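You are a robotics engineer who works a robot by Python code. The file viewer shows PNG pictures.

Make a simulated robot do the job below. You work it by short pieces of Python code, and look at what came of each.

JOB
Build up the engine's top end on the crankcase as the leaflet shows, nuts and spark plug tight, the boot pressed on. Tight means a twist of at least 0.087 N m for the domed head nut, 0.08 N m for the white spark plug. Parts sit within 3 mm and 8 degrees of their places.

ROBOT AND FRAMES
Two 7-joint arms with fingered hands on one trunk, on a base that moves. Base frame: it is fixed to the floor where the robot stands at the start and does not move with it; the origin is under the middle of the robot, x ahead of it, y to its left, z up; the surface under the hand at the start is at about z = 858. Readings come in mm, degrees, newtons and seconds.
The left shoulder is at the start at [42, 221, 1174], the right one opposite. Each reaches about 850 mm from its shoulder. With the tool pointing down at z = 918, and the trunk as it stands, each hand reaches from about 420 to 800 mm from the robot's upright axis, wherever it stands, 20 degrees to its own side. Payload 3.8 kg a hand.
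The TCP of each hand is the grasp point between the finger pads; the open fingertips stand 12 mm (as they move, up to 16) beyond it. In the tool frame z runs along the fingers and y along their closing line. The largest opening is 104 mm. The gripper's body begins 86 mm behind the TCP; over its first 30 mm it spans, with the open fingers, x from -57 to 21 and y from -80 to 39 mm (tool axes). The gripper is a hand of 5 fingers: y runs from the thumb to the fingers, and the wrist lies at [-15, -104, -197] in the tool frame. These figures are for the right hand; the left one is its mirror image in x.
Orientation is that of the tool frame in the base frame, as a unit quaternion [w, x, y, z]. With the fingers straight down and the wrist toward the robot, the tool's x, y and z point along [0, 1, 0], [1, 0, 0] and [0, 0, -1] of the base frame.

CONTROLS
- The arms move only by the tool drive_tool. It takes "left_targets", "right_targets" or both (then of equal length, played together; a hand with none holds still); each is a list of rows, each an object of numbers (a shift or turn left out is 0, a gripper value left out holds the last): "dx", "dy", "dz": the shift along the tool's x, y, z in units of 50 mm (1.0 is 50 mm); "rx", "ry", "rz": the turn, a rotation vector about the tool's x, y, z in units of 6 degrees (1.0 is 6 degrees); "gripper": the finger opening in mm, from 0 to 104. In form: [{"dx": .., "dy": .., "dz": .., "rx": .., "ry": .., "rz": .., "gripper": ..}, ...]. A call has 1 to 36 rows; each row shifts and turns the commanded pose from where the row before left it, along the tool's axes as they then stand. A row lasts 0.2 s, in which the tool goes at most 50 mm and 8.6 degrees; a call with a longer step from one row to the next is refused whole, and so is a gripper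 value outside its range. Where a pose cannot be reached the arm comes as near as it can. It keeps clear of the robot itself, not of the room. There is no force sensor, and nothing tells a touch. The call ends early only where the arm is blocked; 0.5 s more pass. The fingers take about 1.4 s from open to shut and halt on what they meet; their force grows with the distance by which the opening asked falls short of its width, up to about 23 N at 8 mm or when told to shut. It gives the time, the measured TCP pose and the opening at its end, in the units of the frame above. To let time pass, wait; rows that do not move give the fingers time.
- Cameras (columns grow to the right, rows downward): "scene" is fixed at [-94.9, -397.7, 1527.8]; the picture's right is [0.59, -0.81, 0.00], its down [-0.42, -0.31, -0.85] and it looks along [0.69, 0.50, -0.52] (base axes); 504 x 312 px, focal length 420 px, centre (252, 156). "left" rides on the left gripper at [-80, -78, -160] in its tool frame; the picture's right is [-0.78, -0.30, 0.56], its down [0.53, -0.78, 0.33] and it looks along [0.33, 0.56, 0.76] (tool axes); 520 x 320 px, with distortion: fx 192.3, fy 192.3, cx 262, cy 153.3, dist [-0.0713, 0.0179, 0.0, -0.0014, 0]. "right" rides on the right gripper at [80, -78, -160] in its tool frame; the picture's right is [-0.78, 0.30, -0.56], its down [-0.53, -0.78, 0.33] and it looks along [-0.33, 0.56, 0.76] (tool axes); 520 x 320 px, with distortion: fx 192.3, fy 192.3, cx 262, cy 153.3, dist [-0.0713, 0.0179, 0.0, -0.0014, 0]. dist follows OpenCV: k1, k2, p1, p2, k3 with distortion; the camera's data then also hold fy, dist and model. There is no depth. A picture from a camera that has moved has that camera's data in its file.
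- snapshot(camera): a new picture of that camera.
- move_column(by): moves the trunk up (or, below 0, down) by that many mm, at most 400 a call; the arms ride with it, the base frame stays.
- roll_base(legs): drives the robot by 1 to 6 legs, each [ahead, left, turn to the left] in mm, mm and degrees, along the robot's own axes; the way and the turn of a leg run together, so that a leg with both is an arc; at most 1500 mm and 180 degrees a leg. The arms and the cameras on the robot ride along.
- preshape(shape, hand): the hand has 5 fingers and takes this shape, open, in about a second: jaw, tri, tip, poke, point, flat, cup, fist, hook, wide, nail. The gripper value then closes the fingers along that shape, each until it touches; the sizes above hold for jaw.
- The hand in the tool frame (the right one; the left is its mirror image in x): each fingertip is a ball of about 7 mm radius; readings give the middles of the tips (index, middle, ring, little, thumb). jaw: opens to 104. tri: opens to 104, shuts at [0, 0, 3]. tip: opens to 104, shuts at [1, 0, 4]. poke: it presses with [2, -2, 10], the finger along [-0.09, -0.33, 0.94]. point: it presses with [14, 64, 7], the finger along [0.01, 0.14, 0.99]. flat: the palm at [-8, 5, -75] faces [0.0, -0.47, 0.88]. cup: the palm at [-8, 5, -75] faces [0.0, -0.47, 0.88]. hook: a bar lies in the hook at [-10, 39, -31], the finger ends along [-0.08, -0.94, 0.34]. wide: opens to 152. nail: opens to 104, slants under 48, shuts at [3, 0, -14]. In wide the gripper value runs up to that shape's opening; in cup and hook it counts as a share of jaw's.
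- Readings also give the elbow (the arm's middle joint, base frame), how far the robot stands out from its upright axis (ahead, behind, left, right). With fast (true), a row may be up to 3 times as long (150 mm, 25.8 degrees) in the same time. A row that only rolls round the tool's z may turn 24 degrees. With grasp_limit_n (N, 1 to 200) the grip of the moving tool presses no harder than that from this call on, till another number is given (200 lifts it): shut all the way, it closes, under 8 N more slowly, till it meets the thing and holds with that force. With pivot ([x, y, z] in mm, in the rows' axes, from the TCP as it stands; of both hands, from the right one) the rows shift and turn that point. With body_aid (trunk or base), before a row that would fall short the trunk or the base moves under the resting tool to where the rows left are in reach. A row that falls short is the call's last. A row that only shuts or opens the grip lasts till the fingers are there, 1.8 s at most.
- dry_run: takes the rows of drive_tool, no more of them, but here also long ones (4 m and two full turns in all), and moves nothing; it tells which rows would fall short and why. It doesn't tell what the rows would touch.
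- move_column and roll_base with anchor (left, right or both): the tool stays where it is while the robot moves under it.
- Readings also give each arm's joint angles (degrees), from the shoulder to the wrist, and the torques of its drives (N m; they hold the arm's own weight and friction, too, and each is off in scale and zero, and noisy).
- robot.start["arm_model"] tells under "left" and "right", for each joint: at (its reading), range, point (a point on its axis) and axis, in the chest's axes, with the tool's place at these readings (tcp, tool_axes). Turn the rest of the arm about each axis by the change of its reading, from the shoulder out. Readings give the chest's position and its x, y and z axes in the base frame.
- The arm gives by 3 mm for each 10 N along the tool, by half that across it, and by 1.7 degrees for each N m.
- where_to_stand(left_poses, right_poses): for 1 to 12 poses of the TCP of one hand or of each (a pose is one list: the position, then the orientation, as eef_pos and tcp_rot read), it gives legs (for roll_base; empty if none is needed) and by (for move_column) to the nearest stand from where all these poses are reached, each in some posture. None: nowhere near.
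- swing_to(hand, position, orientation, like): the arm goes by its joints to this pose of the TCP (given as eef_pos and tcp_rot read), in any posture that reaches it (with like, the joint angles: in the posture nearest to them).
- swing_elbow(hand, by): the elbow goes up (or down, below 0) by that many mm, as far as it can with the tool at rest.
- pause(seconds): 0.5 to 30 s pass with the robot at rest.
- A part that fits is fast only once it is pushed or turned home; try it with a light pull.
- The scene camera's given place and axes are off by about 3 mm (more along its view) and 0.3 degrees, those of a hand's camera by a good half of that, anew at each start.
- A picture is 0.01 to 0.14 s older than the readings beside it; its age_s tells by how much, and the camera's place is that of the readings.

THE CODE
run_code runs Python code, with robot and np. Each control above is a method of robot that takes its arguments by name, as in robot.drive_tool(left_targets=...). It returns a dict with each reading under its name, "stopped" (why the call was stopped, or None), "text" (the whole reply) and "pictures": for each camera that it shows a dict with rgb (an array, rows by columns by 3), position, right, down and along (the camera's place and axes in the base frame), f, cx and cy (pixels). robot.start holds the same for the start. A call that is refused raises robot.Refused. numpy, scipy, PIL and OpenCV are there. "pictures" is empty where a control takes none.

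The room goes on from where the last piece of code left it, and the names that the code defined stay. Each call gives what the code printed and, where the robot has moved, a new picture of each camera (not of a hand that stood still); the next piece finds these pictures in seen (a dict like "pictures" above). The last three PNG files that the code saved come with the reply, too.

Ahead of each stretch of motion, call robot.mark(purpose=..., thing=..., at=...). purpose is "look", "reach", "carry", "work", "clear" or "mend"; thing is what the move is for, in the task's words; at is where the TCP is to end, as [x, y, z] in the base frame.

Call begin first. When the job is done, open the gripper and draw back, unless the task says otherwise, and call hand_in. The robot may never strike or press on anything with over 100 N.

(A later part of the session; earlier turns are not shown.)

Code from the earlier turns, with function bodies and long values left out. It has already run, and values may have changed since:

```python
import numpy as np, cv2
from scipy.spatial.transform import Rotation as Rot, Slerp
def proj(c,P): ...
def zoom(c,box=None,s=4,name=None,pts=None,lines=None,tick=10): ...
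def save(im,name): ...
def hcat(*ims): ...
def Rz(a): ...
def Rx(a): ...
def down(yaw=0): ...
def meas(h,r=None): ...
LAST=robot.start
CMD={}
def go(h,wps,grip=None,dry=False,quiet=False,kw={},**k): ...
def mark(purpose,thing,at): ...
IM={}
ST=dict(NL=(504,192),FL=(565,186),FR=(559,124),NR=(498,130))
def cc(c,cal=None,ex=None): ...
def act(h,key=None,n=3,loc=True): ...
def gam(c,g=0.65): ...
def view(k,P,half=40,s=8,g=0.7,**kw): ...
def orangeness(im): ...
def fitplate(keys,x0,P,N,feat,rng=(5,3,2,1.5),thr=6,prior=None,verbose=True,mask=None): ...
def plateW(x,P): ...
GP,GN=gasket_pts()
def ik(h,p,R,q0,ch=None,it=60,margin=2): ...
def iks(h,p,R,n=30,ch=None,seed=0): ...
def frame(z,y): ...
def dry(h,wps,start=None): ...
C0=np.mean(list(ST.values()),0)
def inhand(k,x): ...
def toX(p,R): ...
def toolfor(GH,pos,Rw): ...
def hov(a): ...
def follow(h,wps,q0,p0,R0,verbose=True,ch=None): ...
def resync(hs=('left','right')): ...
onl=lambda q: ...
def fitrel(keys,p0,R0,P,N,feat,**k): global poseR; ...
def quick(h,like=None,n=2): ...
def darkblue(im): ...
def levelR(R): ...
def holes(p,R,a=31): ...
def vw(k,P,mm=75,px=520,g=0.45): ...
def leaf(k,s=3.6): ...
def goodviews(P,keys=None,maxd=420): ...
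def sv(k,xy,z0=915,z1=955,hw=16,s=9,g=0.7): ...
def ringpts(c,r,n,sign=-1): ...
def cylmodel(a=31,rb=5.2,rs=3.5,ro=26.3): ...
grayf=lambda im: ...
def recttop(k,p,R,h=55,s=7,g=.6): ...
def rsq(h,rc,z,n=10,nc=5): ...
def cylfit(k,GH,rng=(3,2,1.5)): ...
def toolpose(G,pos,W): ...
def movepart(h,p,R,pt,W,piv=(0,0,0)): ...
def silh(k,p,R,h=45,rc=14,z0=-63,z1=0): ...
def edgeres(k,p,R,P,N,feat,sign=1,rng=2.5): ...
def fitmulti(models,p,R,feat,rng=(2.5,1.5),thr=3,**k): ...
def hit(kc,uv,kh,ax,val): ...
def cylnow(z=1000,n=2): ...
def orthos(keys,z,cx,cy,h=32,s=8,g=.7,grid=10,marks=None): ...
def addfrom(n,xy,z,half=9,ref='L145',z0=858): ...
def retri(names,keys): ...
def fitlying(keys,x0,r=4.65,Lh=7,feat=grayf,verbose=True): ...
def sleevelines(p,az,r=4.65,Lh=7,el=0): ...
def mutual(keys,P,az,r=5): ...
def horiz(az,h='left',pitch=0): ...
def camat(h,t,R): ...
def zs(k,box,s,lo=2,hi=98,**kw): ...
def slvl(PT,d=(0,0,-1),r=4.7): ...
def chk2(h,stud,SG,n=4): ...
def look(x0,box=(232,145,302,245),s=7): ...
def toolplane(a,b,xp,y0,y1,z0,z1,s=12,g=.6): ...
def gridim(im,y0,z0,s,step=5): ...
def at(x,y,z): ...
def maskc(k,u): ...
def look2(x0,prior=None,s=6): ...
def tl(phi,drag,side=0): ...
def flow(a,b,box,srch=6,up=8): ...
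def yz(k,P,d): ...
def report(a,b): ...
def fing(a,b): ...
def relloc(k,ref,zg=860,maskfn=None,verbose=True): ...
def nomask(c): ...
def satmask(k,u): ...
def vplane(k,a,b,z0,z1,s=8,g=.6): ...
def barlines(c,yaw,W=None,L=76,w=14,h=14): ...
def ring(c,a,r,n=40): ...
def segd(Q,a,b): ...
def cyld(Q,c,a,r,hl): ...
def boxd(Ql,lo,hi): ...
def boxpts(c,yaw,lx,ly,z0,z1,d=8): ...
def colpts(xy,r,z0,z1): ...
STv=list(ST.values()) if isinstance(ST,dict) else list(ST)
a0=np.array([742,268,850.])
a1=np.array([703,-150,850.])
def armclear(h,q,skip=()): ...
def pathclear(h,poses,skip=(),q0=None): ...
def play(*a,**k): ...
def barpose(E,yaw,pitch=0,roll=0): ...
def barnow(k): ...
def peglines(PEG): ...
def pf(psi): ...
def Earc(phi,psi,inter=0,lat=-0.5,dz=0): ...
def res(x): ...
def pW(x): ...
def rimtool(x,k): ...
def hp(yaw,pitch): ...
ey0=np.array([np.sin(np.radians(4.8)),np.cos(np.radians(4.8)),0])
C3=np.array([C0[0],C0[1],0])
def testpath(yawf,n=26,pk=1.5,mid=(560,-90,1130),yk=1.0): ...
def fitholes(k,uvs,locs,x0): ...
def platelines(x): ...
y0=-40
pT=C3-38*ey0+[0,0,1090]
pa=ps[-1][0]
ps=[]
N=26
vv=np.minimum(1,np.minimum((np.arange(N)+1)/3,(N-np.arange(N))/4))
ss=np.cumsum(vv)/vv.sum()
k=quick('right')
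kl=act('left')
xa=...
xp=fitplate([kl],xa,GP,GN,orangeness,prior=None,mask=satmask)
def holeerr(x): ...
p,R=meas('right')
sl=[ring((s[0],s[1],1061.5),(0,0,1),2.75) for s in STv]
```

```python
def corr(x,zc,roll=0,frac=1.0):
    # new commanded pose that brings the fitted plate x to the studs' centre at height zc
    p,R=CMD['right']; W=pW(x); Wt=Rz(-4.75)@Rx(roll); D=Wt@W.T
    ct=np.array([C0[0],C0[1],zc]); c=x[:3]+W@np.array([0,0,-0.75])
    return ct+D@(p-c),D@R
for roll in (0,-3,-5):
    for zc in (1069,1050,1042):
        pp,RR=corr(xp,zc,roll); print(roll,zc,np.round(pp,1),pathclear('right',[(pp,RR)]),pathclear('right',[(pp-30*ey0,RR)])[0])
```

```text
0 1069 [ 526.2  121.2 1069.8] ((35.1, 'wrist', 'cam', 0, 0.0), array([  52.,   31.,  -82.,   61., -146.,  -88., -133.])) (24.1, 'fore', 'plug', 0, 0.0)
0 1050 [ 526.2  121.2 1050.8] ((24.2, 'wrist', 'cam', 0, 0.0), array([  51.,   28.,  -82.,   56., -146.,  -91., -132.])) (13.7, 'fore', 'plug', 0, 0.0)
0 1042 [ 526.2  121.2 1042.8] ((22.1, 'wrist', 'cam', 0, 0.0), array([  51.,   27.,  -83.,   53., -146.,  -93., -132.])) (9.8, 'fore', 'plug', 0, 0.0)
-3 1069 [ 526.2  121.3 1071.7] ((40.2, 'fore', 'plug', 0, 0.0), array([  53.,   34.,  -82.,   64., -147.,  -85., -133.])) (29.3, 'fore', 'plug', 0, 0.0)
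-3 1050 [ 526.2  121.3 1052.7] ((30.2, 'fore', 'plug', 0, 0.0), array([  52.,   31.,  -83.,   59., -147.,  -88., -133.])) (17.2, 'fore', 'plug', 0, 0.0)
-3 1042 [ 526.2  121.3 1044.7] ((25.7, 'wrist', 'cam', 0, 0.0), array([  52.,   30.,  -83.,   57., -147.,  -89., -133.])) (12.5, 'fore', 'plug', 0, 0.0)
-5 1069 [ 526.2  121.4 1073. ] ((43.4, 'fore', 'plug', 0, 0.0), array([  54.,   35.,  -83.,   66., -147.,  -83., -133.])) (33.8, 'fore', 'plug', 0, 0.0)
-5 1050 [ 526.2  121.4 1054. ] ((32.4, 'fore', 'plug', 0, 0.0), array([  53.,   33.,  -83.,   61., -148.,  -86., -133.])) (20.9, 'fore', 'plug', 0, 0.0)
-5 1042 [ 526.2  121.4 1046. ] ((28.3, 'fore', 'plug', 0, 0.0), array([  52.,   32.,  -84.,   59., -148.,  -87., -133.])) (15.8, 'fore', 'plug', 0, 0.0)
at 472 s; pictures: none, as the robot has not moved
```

```python
pp,RR=corr(xp,1068.5,-3)
go('right',[(pp,RR)],v=7,w=3)
k=quick('right'); kl=act('left')
xg=np.array([C0[0],C0[1],1069.2,-3,0,-4.75])
xp=fitplate([kl],xg,GP,GN,orangeness,prior=None,mask=satmask); print(holeerr(xp))
save(hcat(view(kl,C3+[0,0,1065],half=65,s=7,lines=platelines(xp)+sl),zoom(gam(k,0.7),(180,160,290,250),s=9,lines=sl)),'a.png')
```

```text
right pos [ 528.3  121.3 1071.6] err [2.12 0.   0.38] rot err [-0.06  0.32 -0.21] grip 0.1 tri q [  53.   34.  -82.   64. -147.  -85. -133.]
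t 473.6 stopped None
L336 n 91 ex [ 1.8   1.3  -0.33 -0.01 -0.09 -0.14] sd [0.18 0.14 0.25] med 0.09
   L336 tool [ 545.9   314.7  1085.27] - cmd [ 0.9  -0.3   0.27] rot [-0.04 -0.38 -0.15]
plate [ 530.6   156.39 1069.03   -3.39   -0.05   -5.43] n [('L336', 85)] med 0.29 sd [0.25 0.3  0.38 0.21 0.18 0.12]
[[   1.    -0.6 1066.4]
 [   0.9   -1.3 1066.5]
 [   0.3   -0.9 1070.1]
 [   0.4   -0.  1070.1]]
at 474 s; pictures: scene, right, a.png
```

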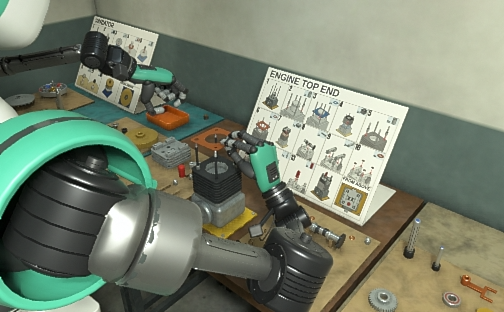

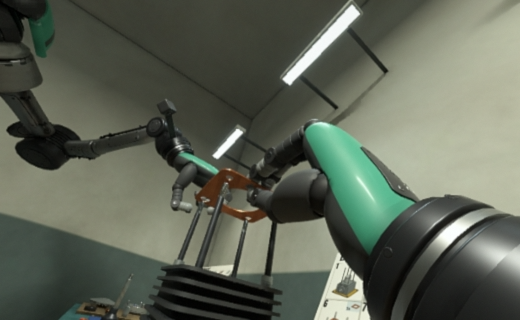

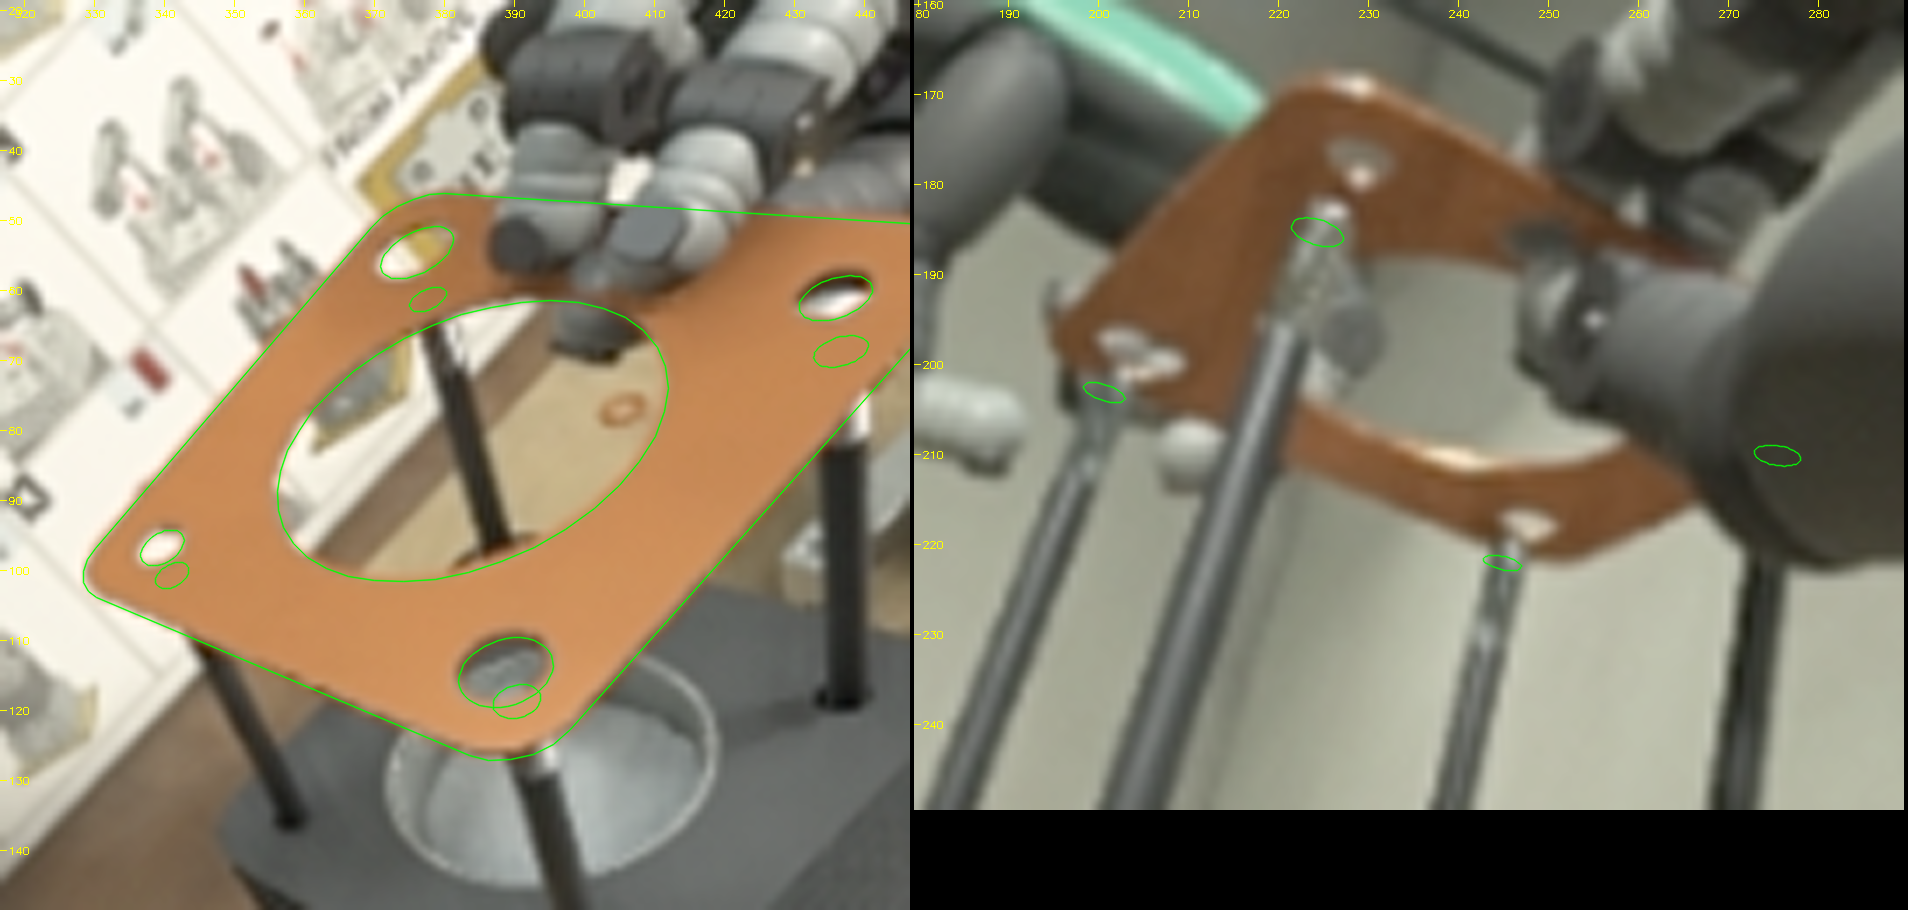

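```python
pp,RR=corr(xp,1066.5,-3); pp=pp+np.array([-0.2,0.1,0])
ps=[(pp,RR)]+[(pp+[0,0,-d],RR) for d in (2,4,6,9,12,15)]
mark('carry','orange gasket onto the studs',ps[-1][0])
play({'right':ps})
k=quick('right'); kl=act('left')
xg=np.array([C0[0],C0[1],1053,-3,0,-4.75])
xp=fitplate([kl],xg,GP,GN,orangeness,prior=None,mask=satmask); print(holeerr(xp))
save(hcat(view(kl,C3+[0,0,1055],half=65,s=7,lines=sl),zoom(gam(k,0.7),(180,160,290,250),s=9)),'a.png')
```

```text
right pos [ 527.   121.7 1053.5] err [ 1.28 -0.33 -0.7 ] rot err [ 0.04 -0.09 -0.28] grip 0.1 tri q [  52.   30.  -82.   58. -148.  -88. -132.]
t 475.2 stopped None
L338 n 96 ex [ 1.76  1.19 -0.36  0.   -0.1  -0.13] sd [0.18 0.13 0.25] med 0.09
   L338 tool [ 545.86  314.69 1085.24] - cmd [ 0.86 -0.31  0.24] rot [-0.03 -0.38 -0.15]
plate [ 529.48  157.39 1052.08   -2.6     0.05   -4.69] n [('L338', 102)] med 0.22 sd [0.22 0.25 0.35 0.2  0.18 0.1 ]
[[  -0.5    0.1 1050. ]
 [  -0.6    0.1 1049.9]
 [  -0.3    0.5 1052.7]
 [  -0.3    0.5 1052.8]]
at 475 s; pictures: scene, right, a.png
```

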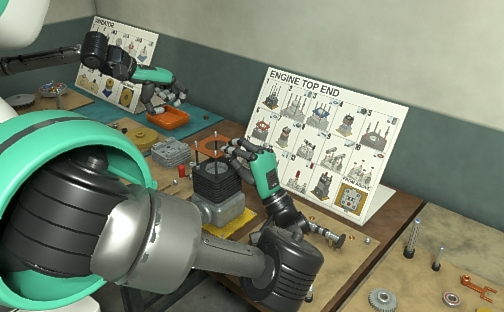

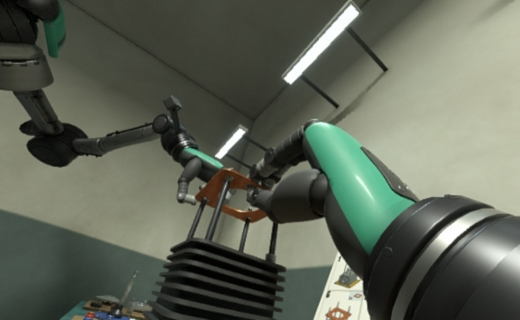

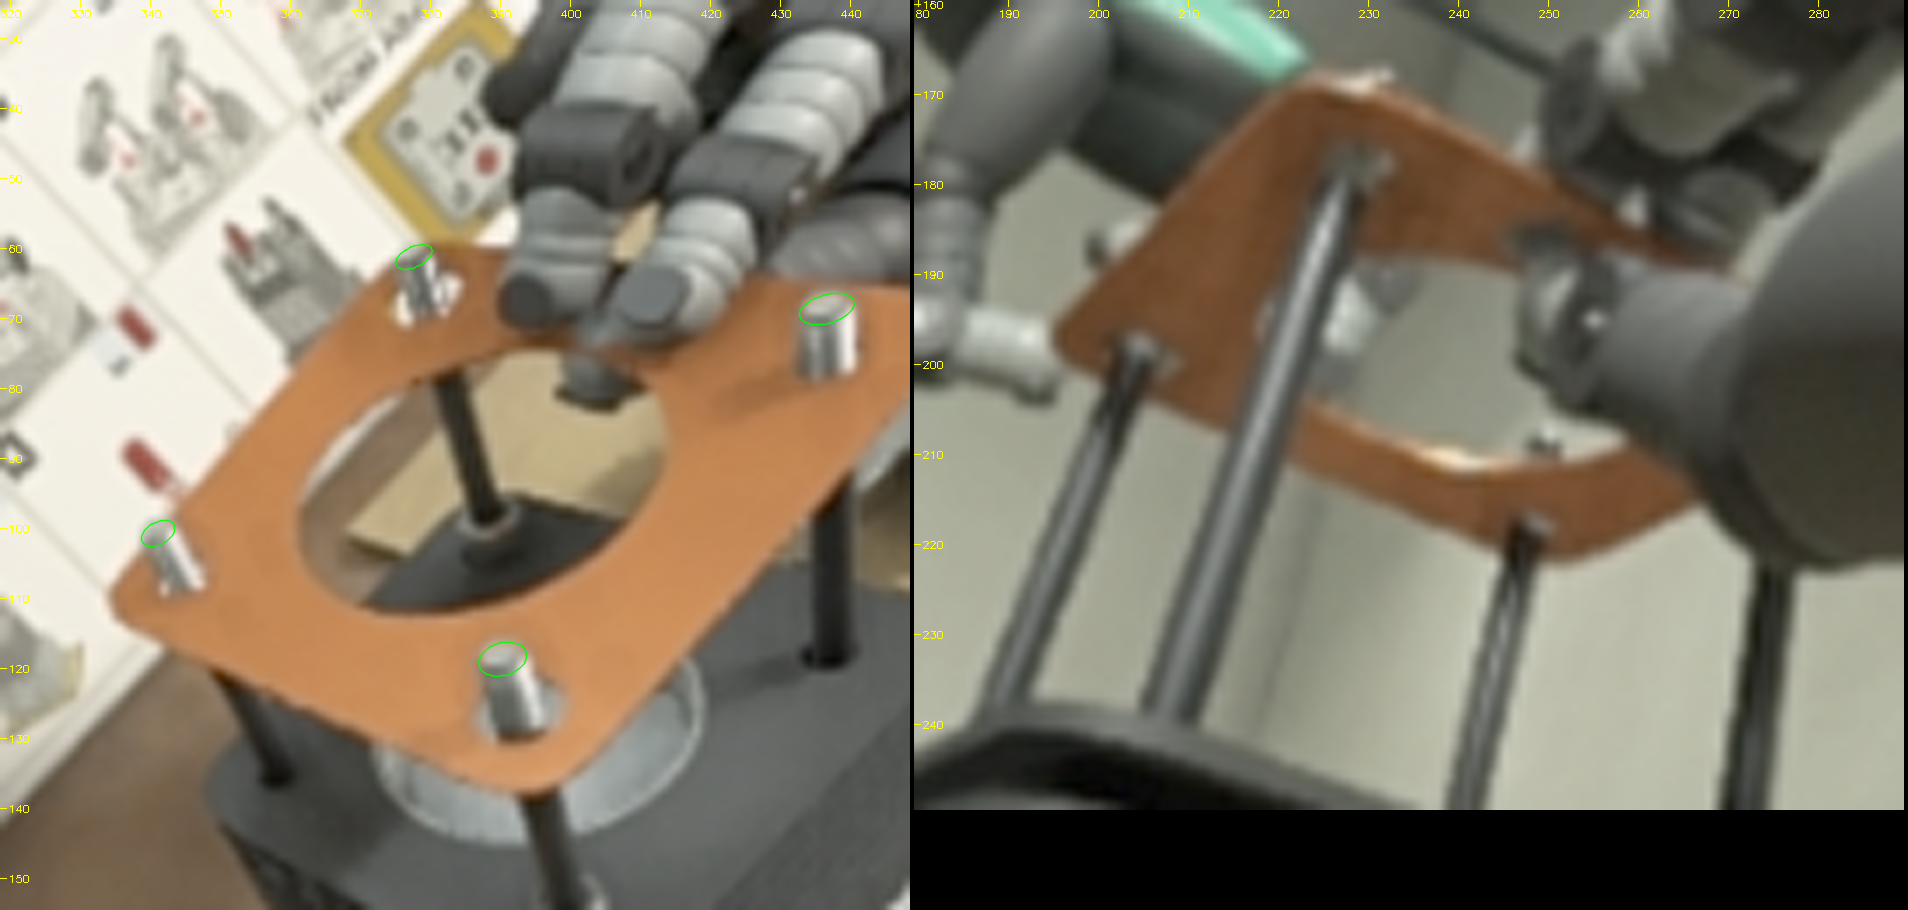

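```python
p0,R0=CMD['right']
p1=p0+[0,0,-9]
ps=[(p0+[0,0,-4],R0),(p1,R0),(p1,R0),(p1-3*ey0,R0),(p1-12*ey0+[0,0,1],R0@Rx(2)),(p1-24*ey0+[0,0,4],R0@Rx(6)),(p1-34*ey0+[0,0,12],R0@Rx(11))]
print(pathclear('right',ps))
mark('clear','orange gasket',ps[-1][0])
play({'right':ps},{'right':[0,0,14,20,20,20,20]})
k=quick('right'); kl=act('left')
save(hcat(view(kl,C3+[0,0,1020],half=70,s=6),zoom(gam(k,0.7),(130,160,290,300),s=6)),'a.png')
```

```text
((23.5, 'fore', 'plug', 4, 0.0), array([  56.,   41.,  -85.,   68., -152.,  -82., -129.]))
right pos [ 523.6   88.7 1056.9] err [ 0.73  0.55 -0.3 ] rot err [ 0.01  0.42 -0.41] grip 19.6 tri q [  59.   42.  -90.   68. -149.  -82. -130.]
t 477.9 stopped None
L340 n 101 ex [ 1.83  1.18 -0.23  0.   -0.09 -0.14] sd [0.17 0.13 0.24] med 0.09
   L340 tool [ 545.63  314.48 1085.57] - cmd [ 0.63 -0.52  0.57] rot [-0.03 -0.39 -0.15]
at 478 s; pictures: scene, right, a.png
```

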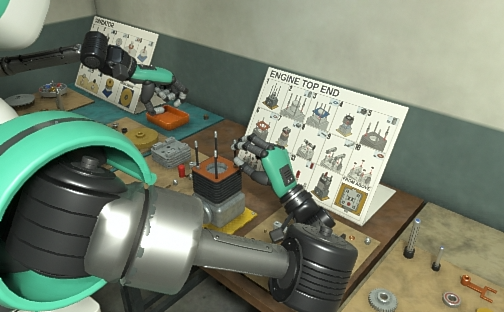

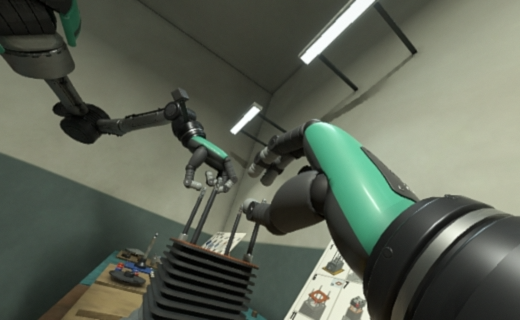

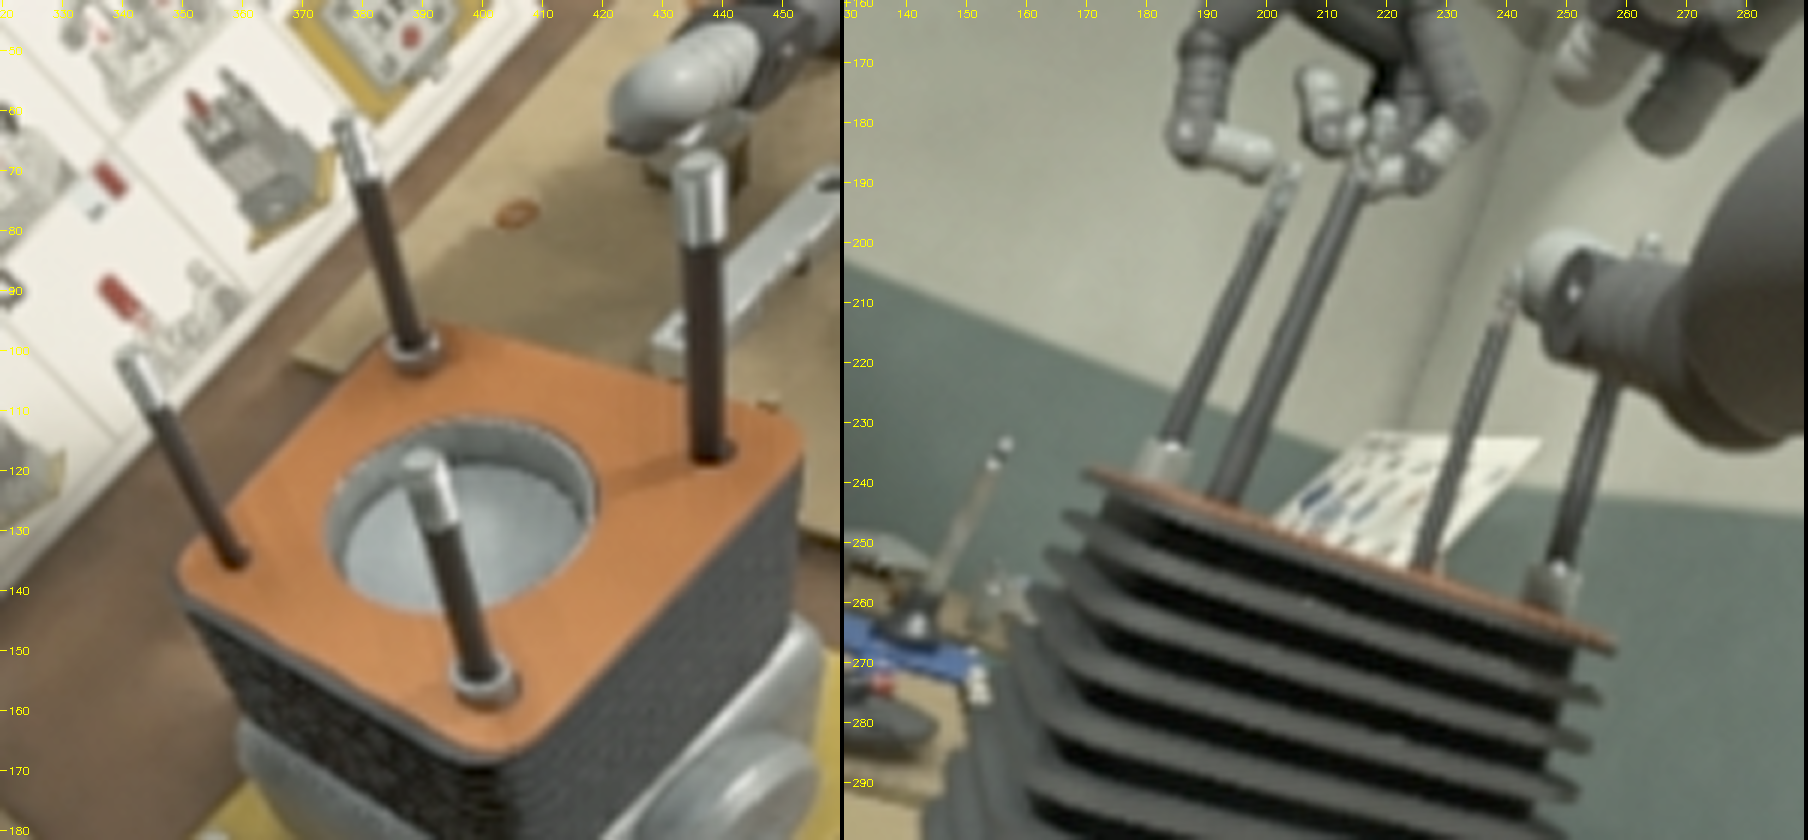

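```python
xg=np.array([C0[0],C0[1],991.6,0,0,-4.75]); xp=fitplate([kl],xg,GP,GN,orangeness,prior=None,mask=satmask)
HC=np.array([644.5,439,885.])
print(goodviews(HC))
ims=[view(kk,HC,half=75,s=4) for kk in ('L145','L146','L214','L215')]
save(hcat(*ims),'a.png')
ims=[view(kk,HC,half=45,s=7) for kk in ('L218','R239','R240')]
save(hcat(*ims),'b.png')
save(leaf('R93'),'c.png')
```

```text
plate [529.11 156.92 991.11  -0.08  -0.39  -4.86] n [('L340', 123)] med 0.26 sd [0.22 0.25 0.46 0.24 0.24 0.13]
[('L75', 391), ('L78', 379), ('L80', 379), ('L82', 396), ('L85', 340), ('L88', 295), ('L91', 349), ('L94', 411), ('L142', 409), ('L145', 409), ('L146', 306), ('L147', 289), ('L148', 290), ('L149', 309), ('L150', 309), ('L198', 370), ('L200', 359), ('L201', 359), ('L202', 360), ('L204', 358), ('L205', 358), ('L206', 358), ('L208', 357), ('L210', 364), ('L212', 283), ('L213', 282), ('L214', 239), ('L215', 237), ('L216', 238), ('L217', 250), ('L218', 250), ('L232', 312), ('L233', 310), ('L234', 315), ('L235', 321), ('L236', 314), ('L237', 323), ('L238', 283), ('R239', 295), ('R240', 282), ('R241', 292)]
at 478 s; pictures: b.png, c.png
```

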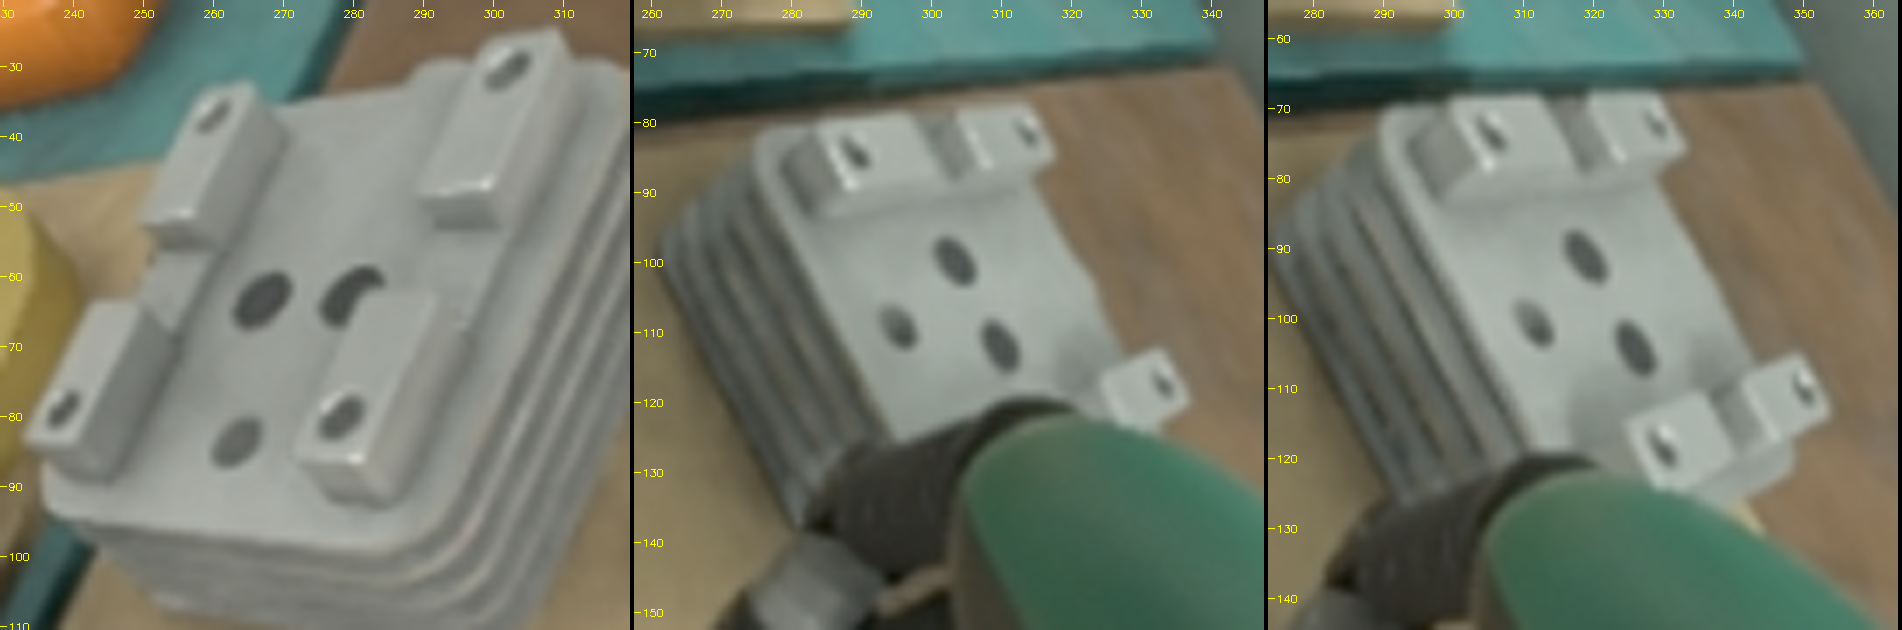

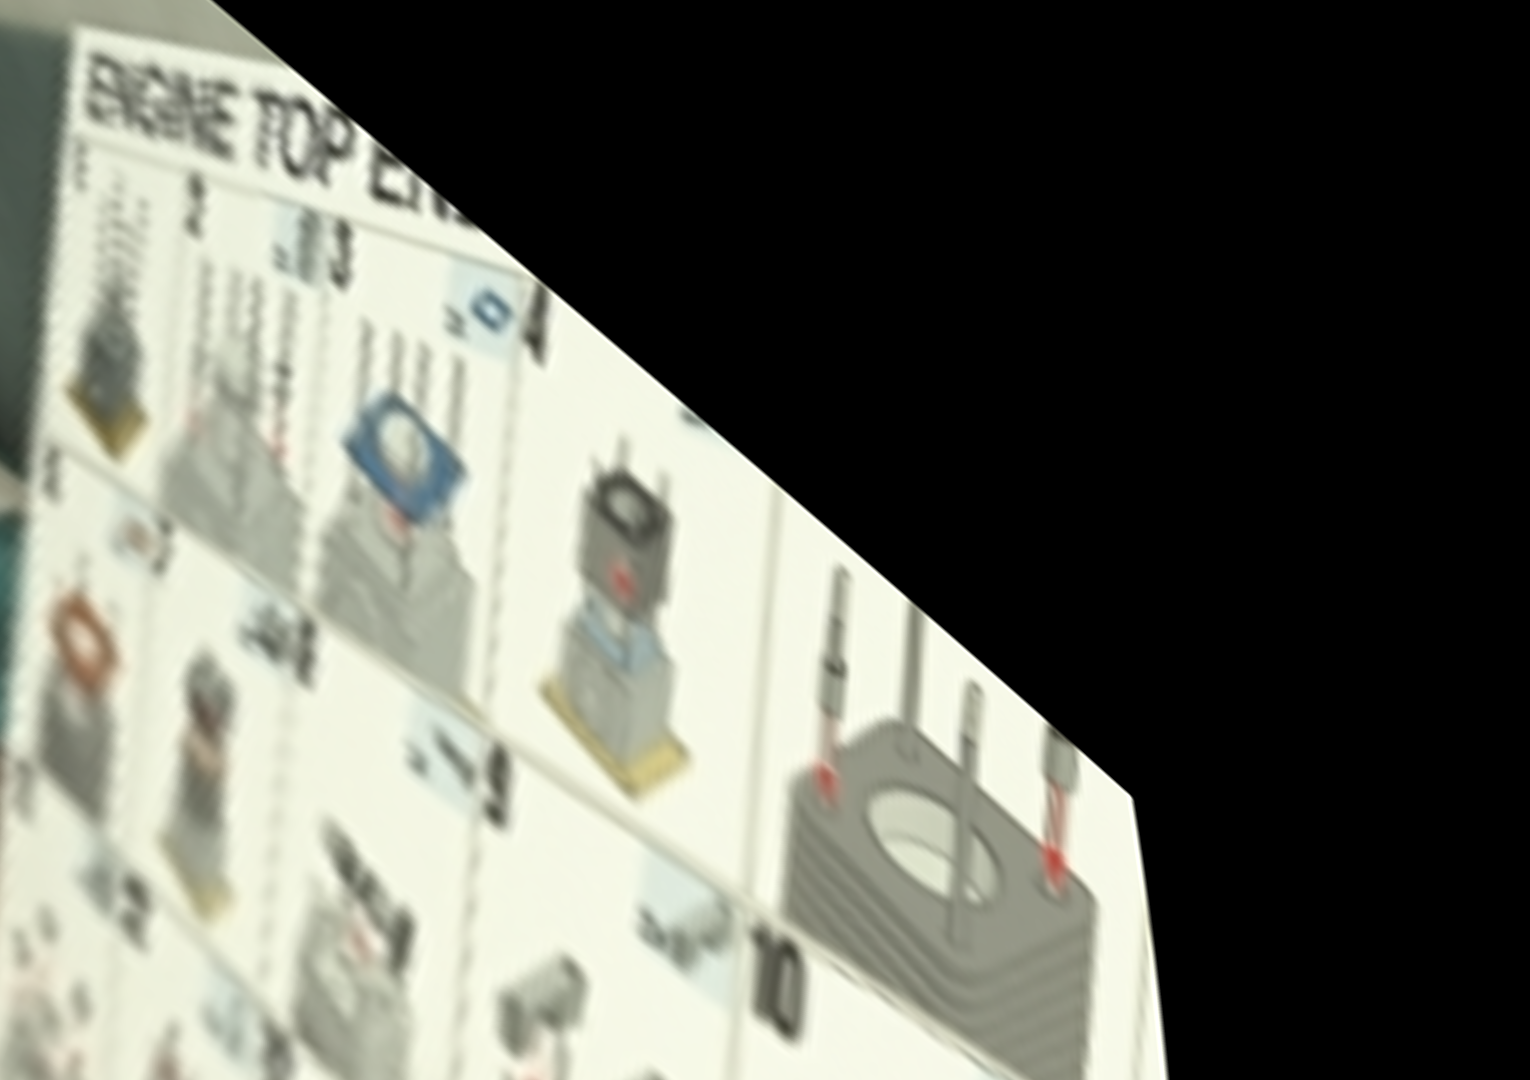

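```python
import cv2
def leaf2(k,s=4,lean=27,u0=0,u1=420,v0=0,v1=300,g=1.0):
    e=(a1-a0)/np.linalg.norm(a1-a0); nn=np.cross(e,[0,0,1]); nn=nn*np.sign(nn[0]); upv=np.cos(np.radians(lean))*np.array([0,0,1])+np.sin(np.radians(lean))*nn
    U,V=np.meshgrid(np.arange(u0,u1,1/s),np.arange(v1,v0,-1/s))
    P=a0+U[...,None]*e+V[...,None]*upv
    uv=proj(cc(k),P.reshape(-1,3)).reshape(U.shape+(2,)).astype(np.float32)
    return cv2.remap(IM[k]['rgb'],uv[...,0]-0.5,uv[...,1]-0.5,cv2.INTER_LANCZOS4)
print(a0,a1)
save(leaf2('R324',s=5,u0=120,u1=430,v1=200),'a.png')
save(leaf2('R332',s=5,u0=120,u1=430,v1=160),'b.png')
save(leaf2('L311',s=4,u0=-10,u1=430,v1=300),'c.png')
```

```text
[742. 268. 850.] [ 703. -150.  850.]
at 478 s; pictures: a.png, b.png, c.png
```

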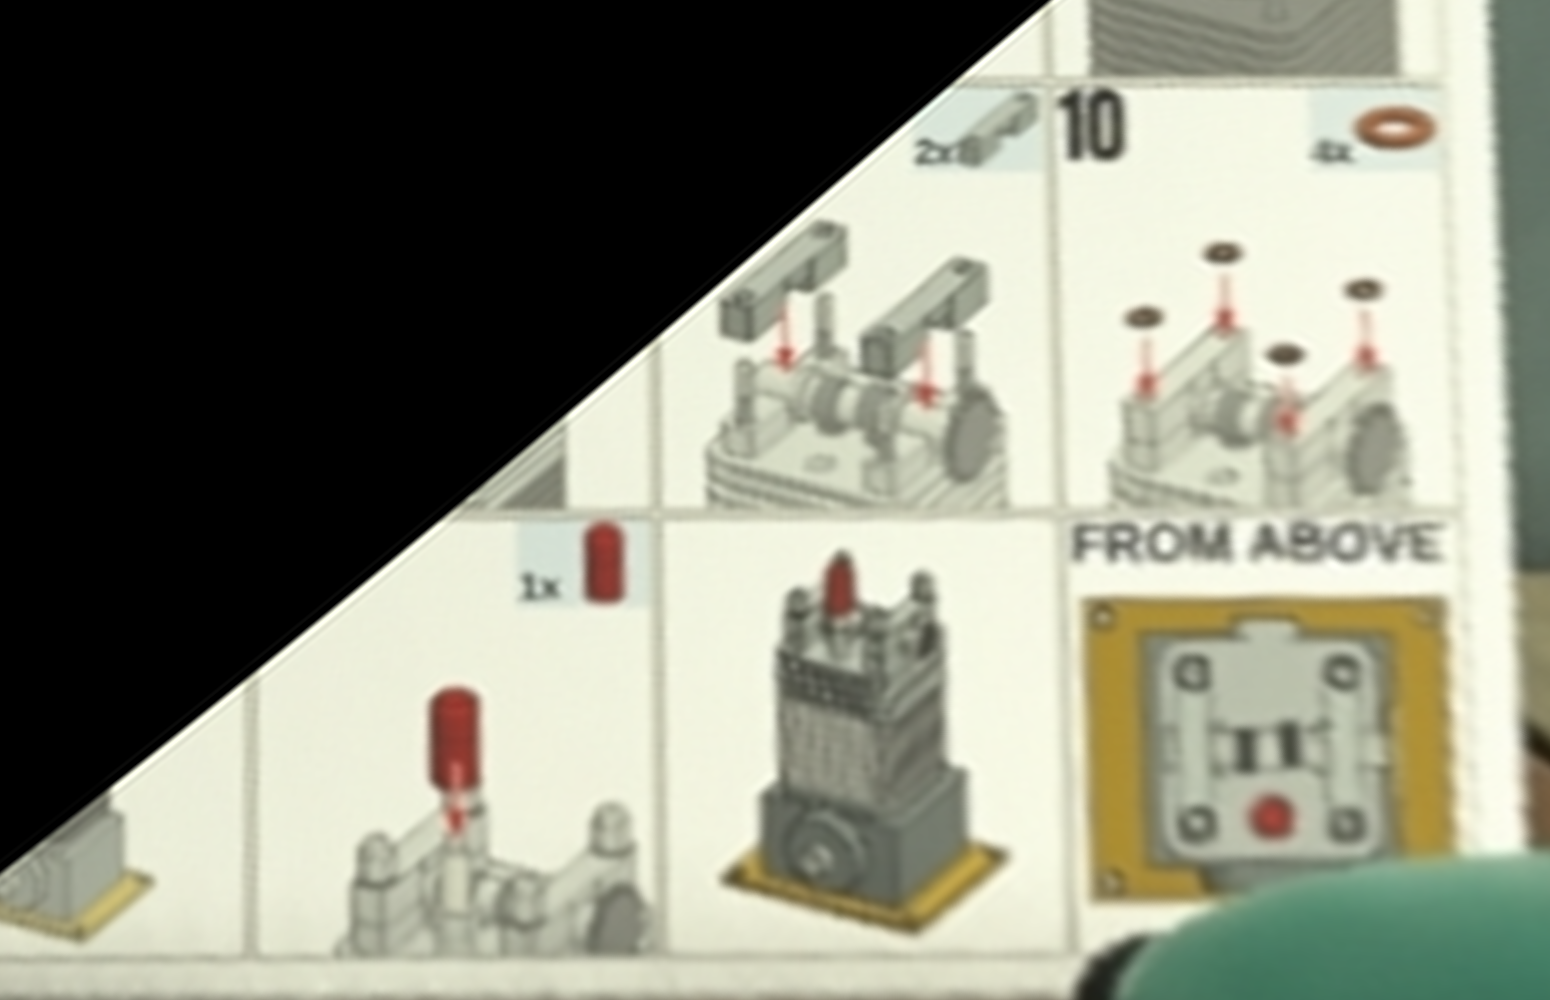

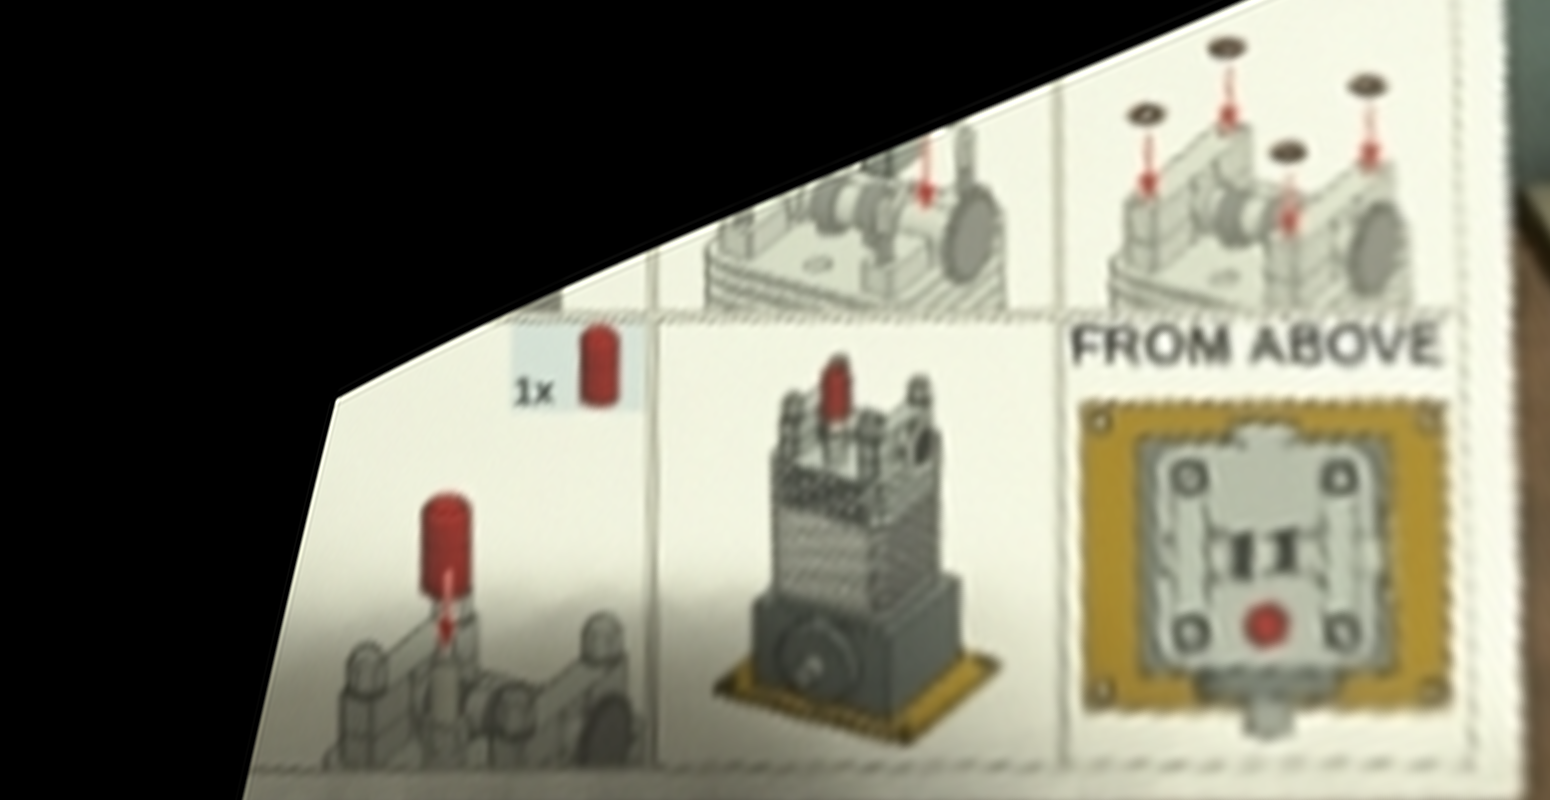

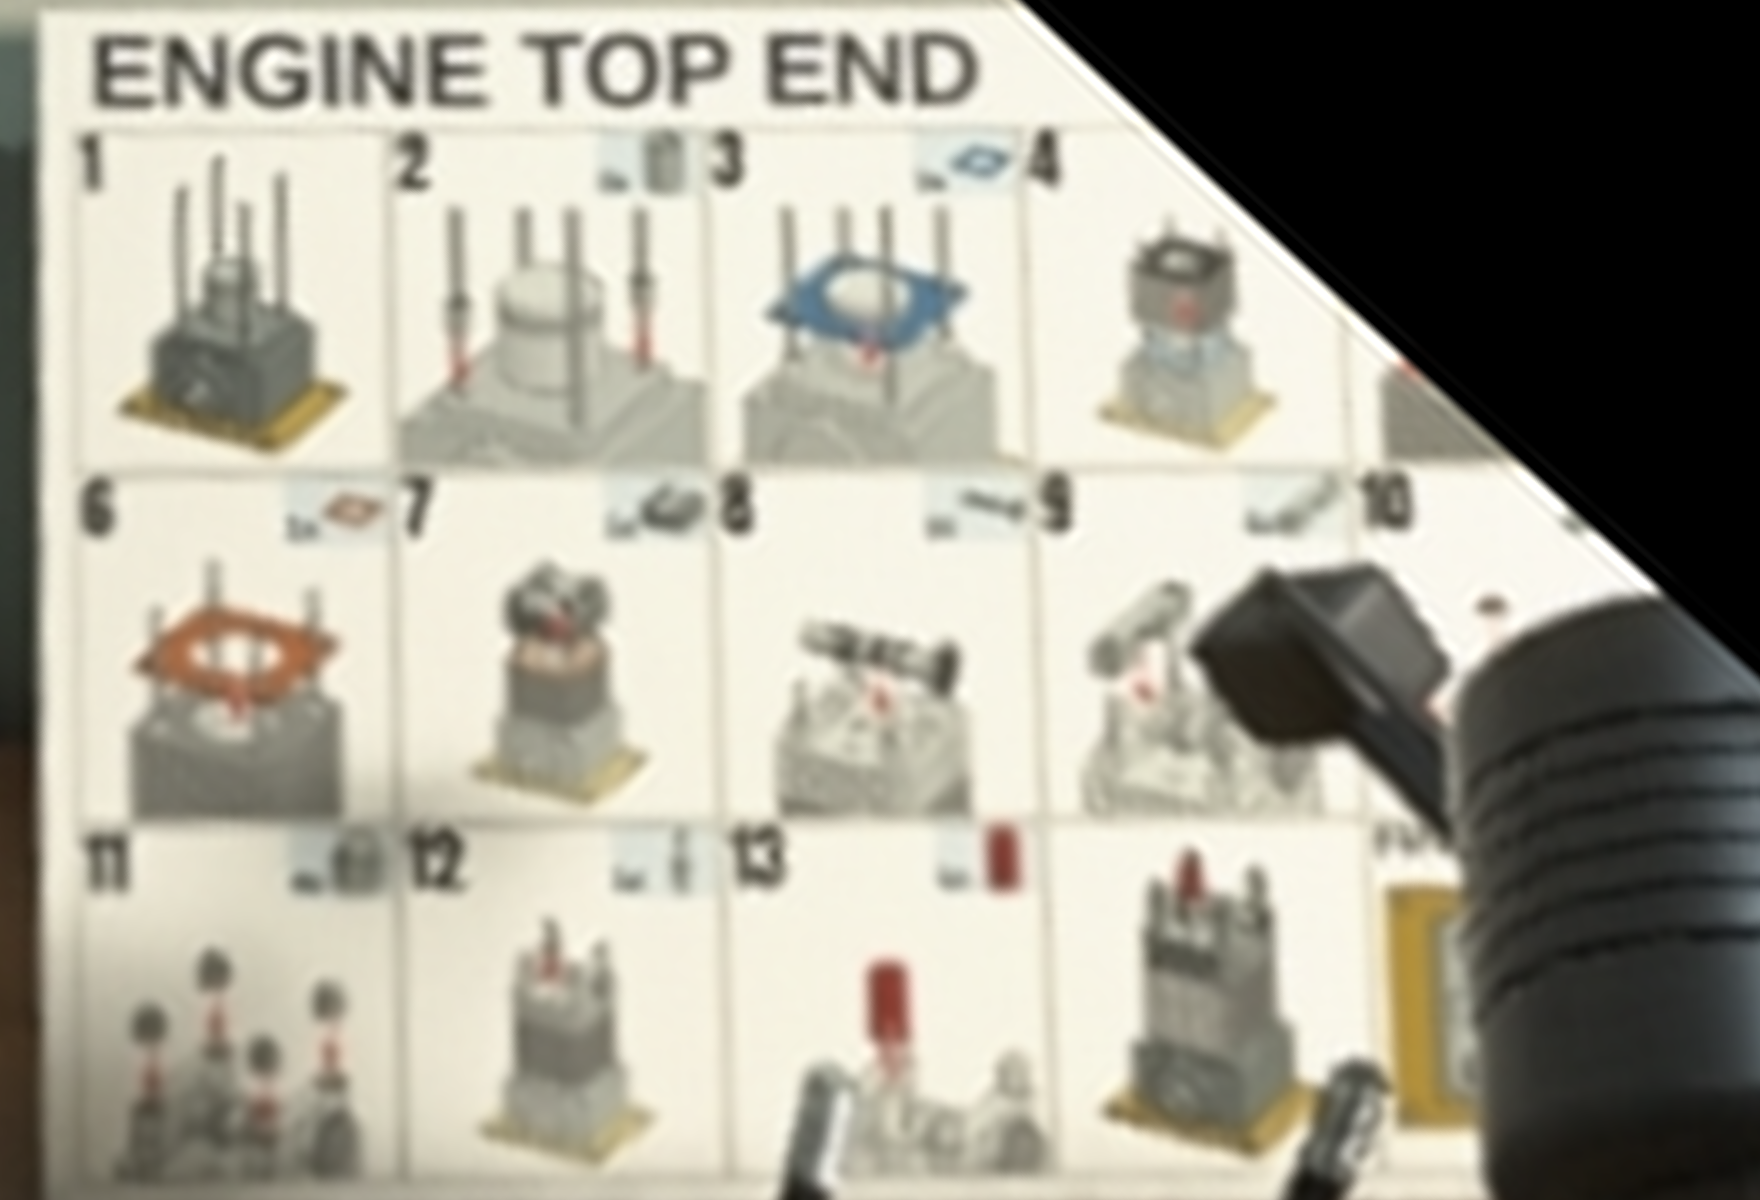

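```python
def rsqp(hw,r,z,n=5):
    sq=[]
    for sx,sy,a0_ in ((1,1,0),(-1,1,90),(-1,-1,180),(1,-1,270)):
        sq+=[(sx*(hw-r)+r*np.cos(np.radians(a0_+a)),sy*(hw-r)+r*np.sin(np.radians(a0_+a)),z) for a in np.linspace(0,90,n)]
    return np.array(sq+sq[:1])
def headlines(c,W,hw=44,hb=33,hp_=45.2):
    # c: centre of the underside
    L=[rsqp(hw,9,hb),rsqp(hw,9,0)]
    for sx in (1,-1):
        for sy in (1,-1):
            L.append(np.array([(sx*a,sy*b,hp_) for a,b in ((9.5,24),(38,24),(38,38),(9.5,38),(9.5,24))]))
            L.append(ring((sx*31,sy*31,hp_),(0,0,1),3.4,20))
    L.append(ring((-27,0,hb),(0,0,1),5,20)); L.append(ring((0,9,hb),(0,0,1),6,20)); L.append(ring((0,-9,hb),(0,0,1),6,20))
    return [c+l@W.T for l in L]
hc=np.array([644.5,438.9,857.5]); hW=Rz(-6)
ims=[view(kk,HC,half=52,s=7,lines=headlines(hc,hW)) for kk in ('L218','R240')]
save(hcat(*ims),'a.png')
ims=[view(kk,HC,half=45,s=7,lines=headlines(hc,hW)) for kk in ('L146','L238','L340')]
save(hcat(*ims),'b.png')
qL=np.array(LAST['left_joint angles'])
for yaw in (-96,84,-6):
    q,e=ik('left',np.array([644.5,439,882]),down(yaw),qL); print(yaw,np.round(q),e)
```

```text
-96 [  69.   22.  -49.   18.   89.  -85. -108.] 0.08931931012470914
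84 [ 79.  24. -99.  53.  55. -89. 121.] 0.0006528956666368244
-6 [ 57.  50. -67.  80.  51. -47.  30.] 0.00013681420767012057
at 478 s; pictures: a.png, b.png
```

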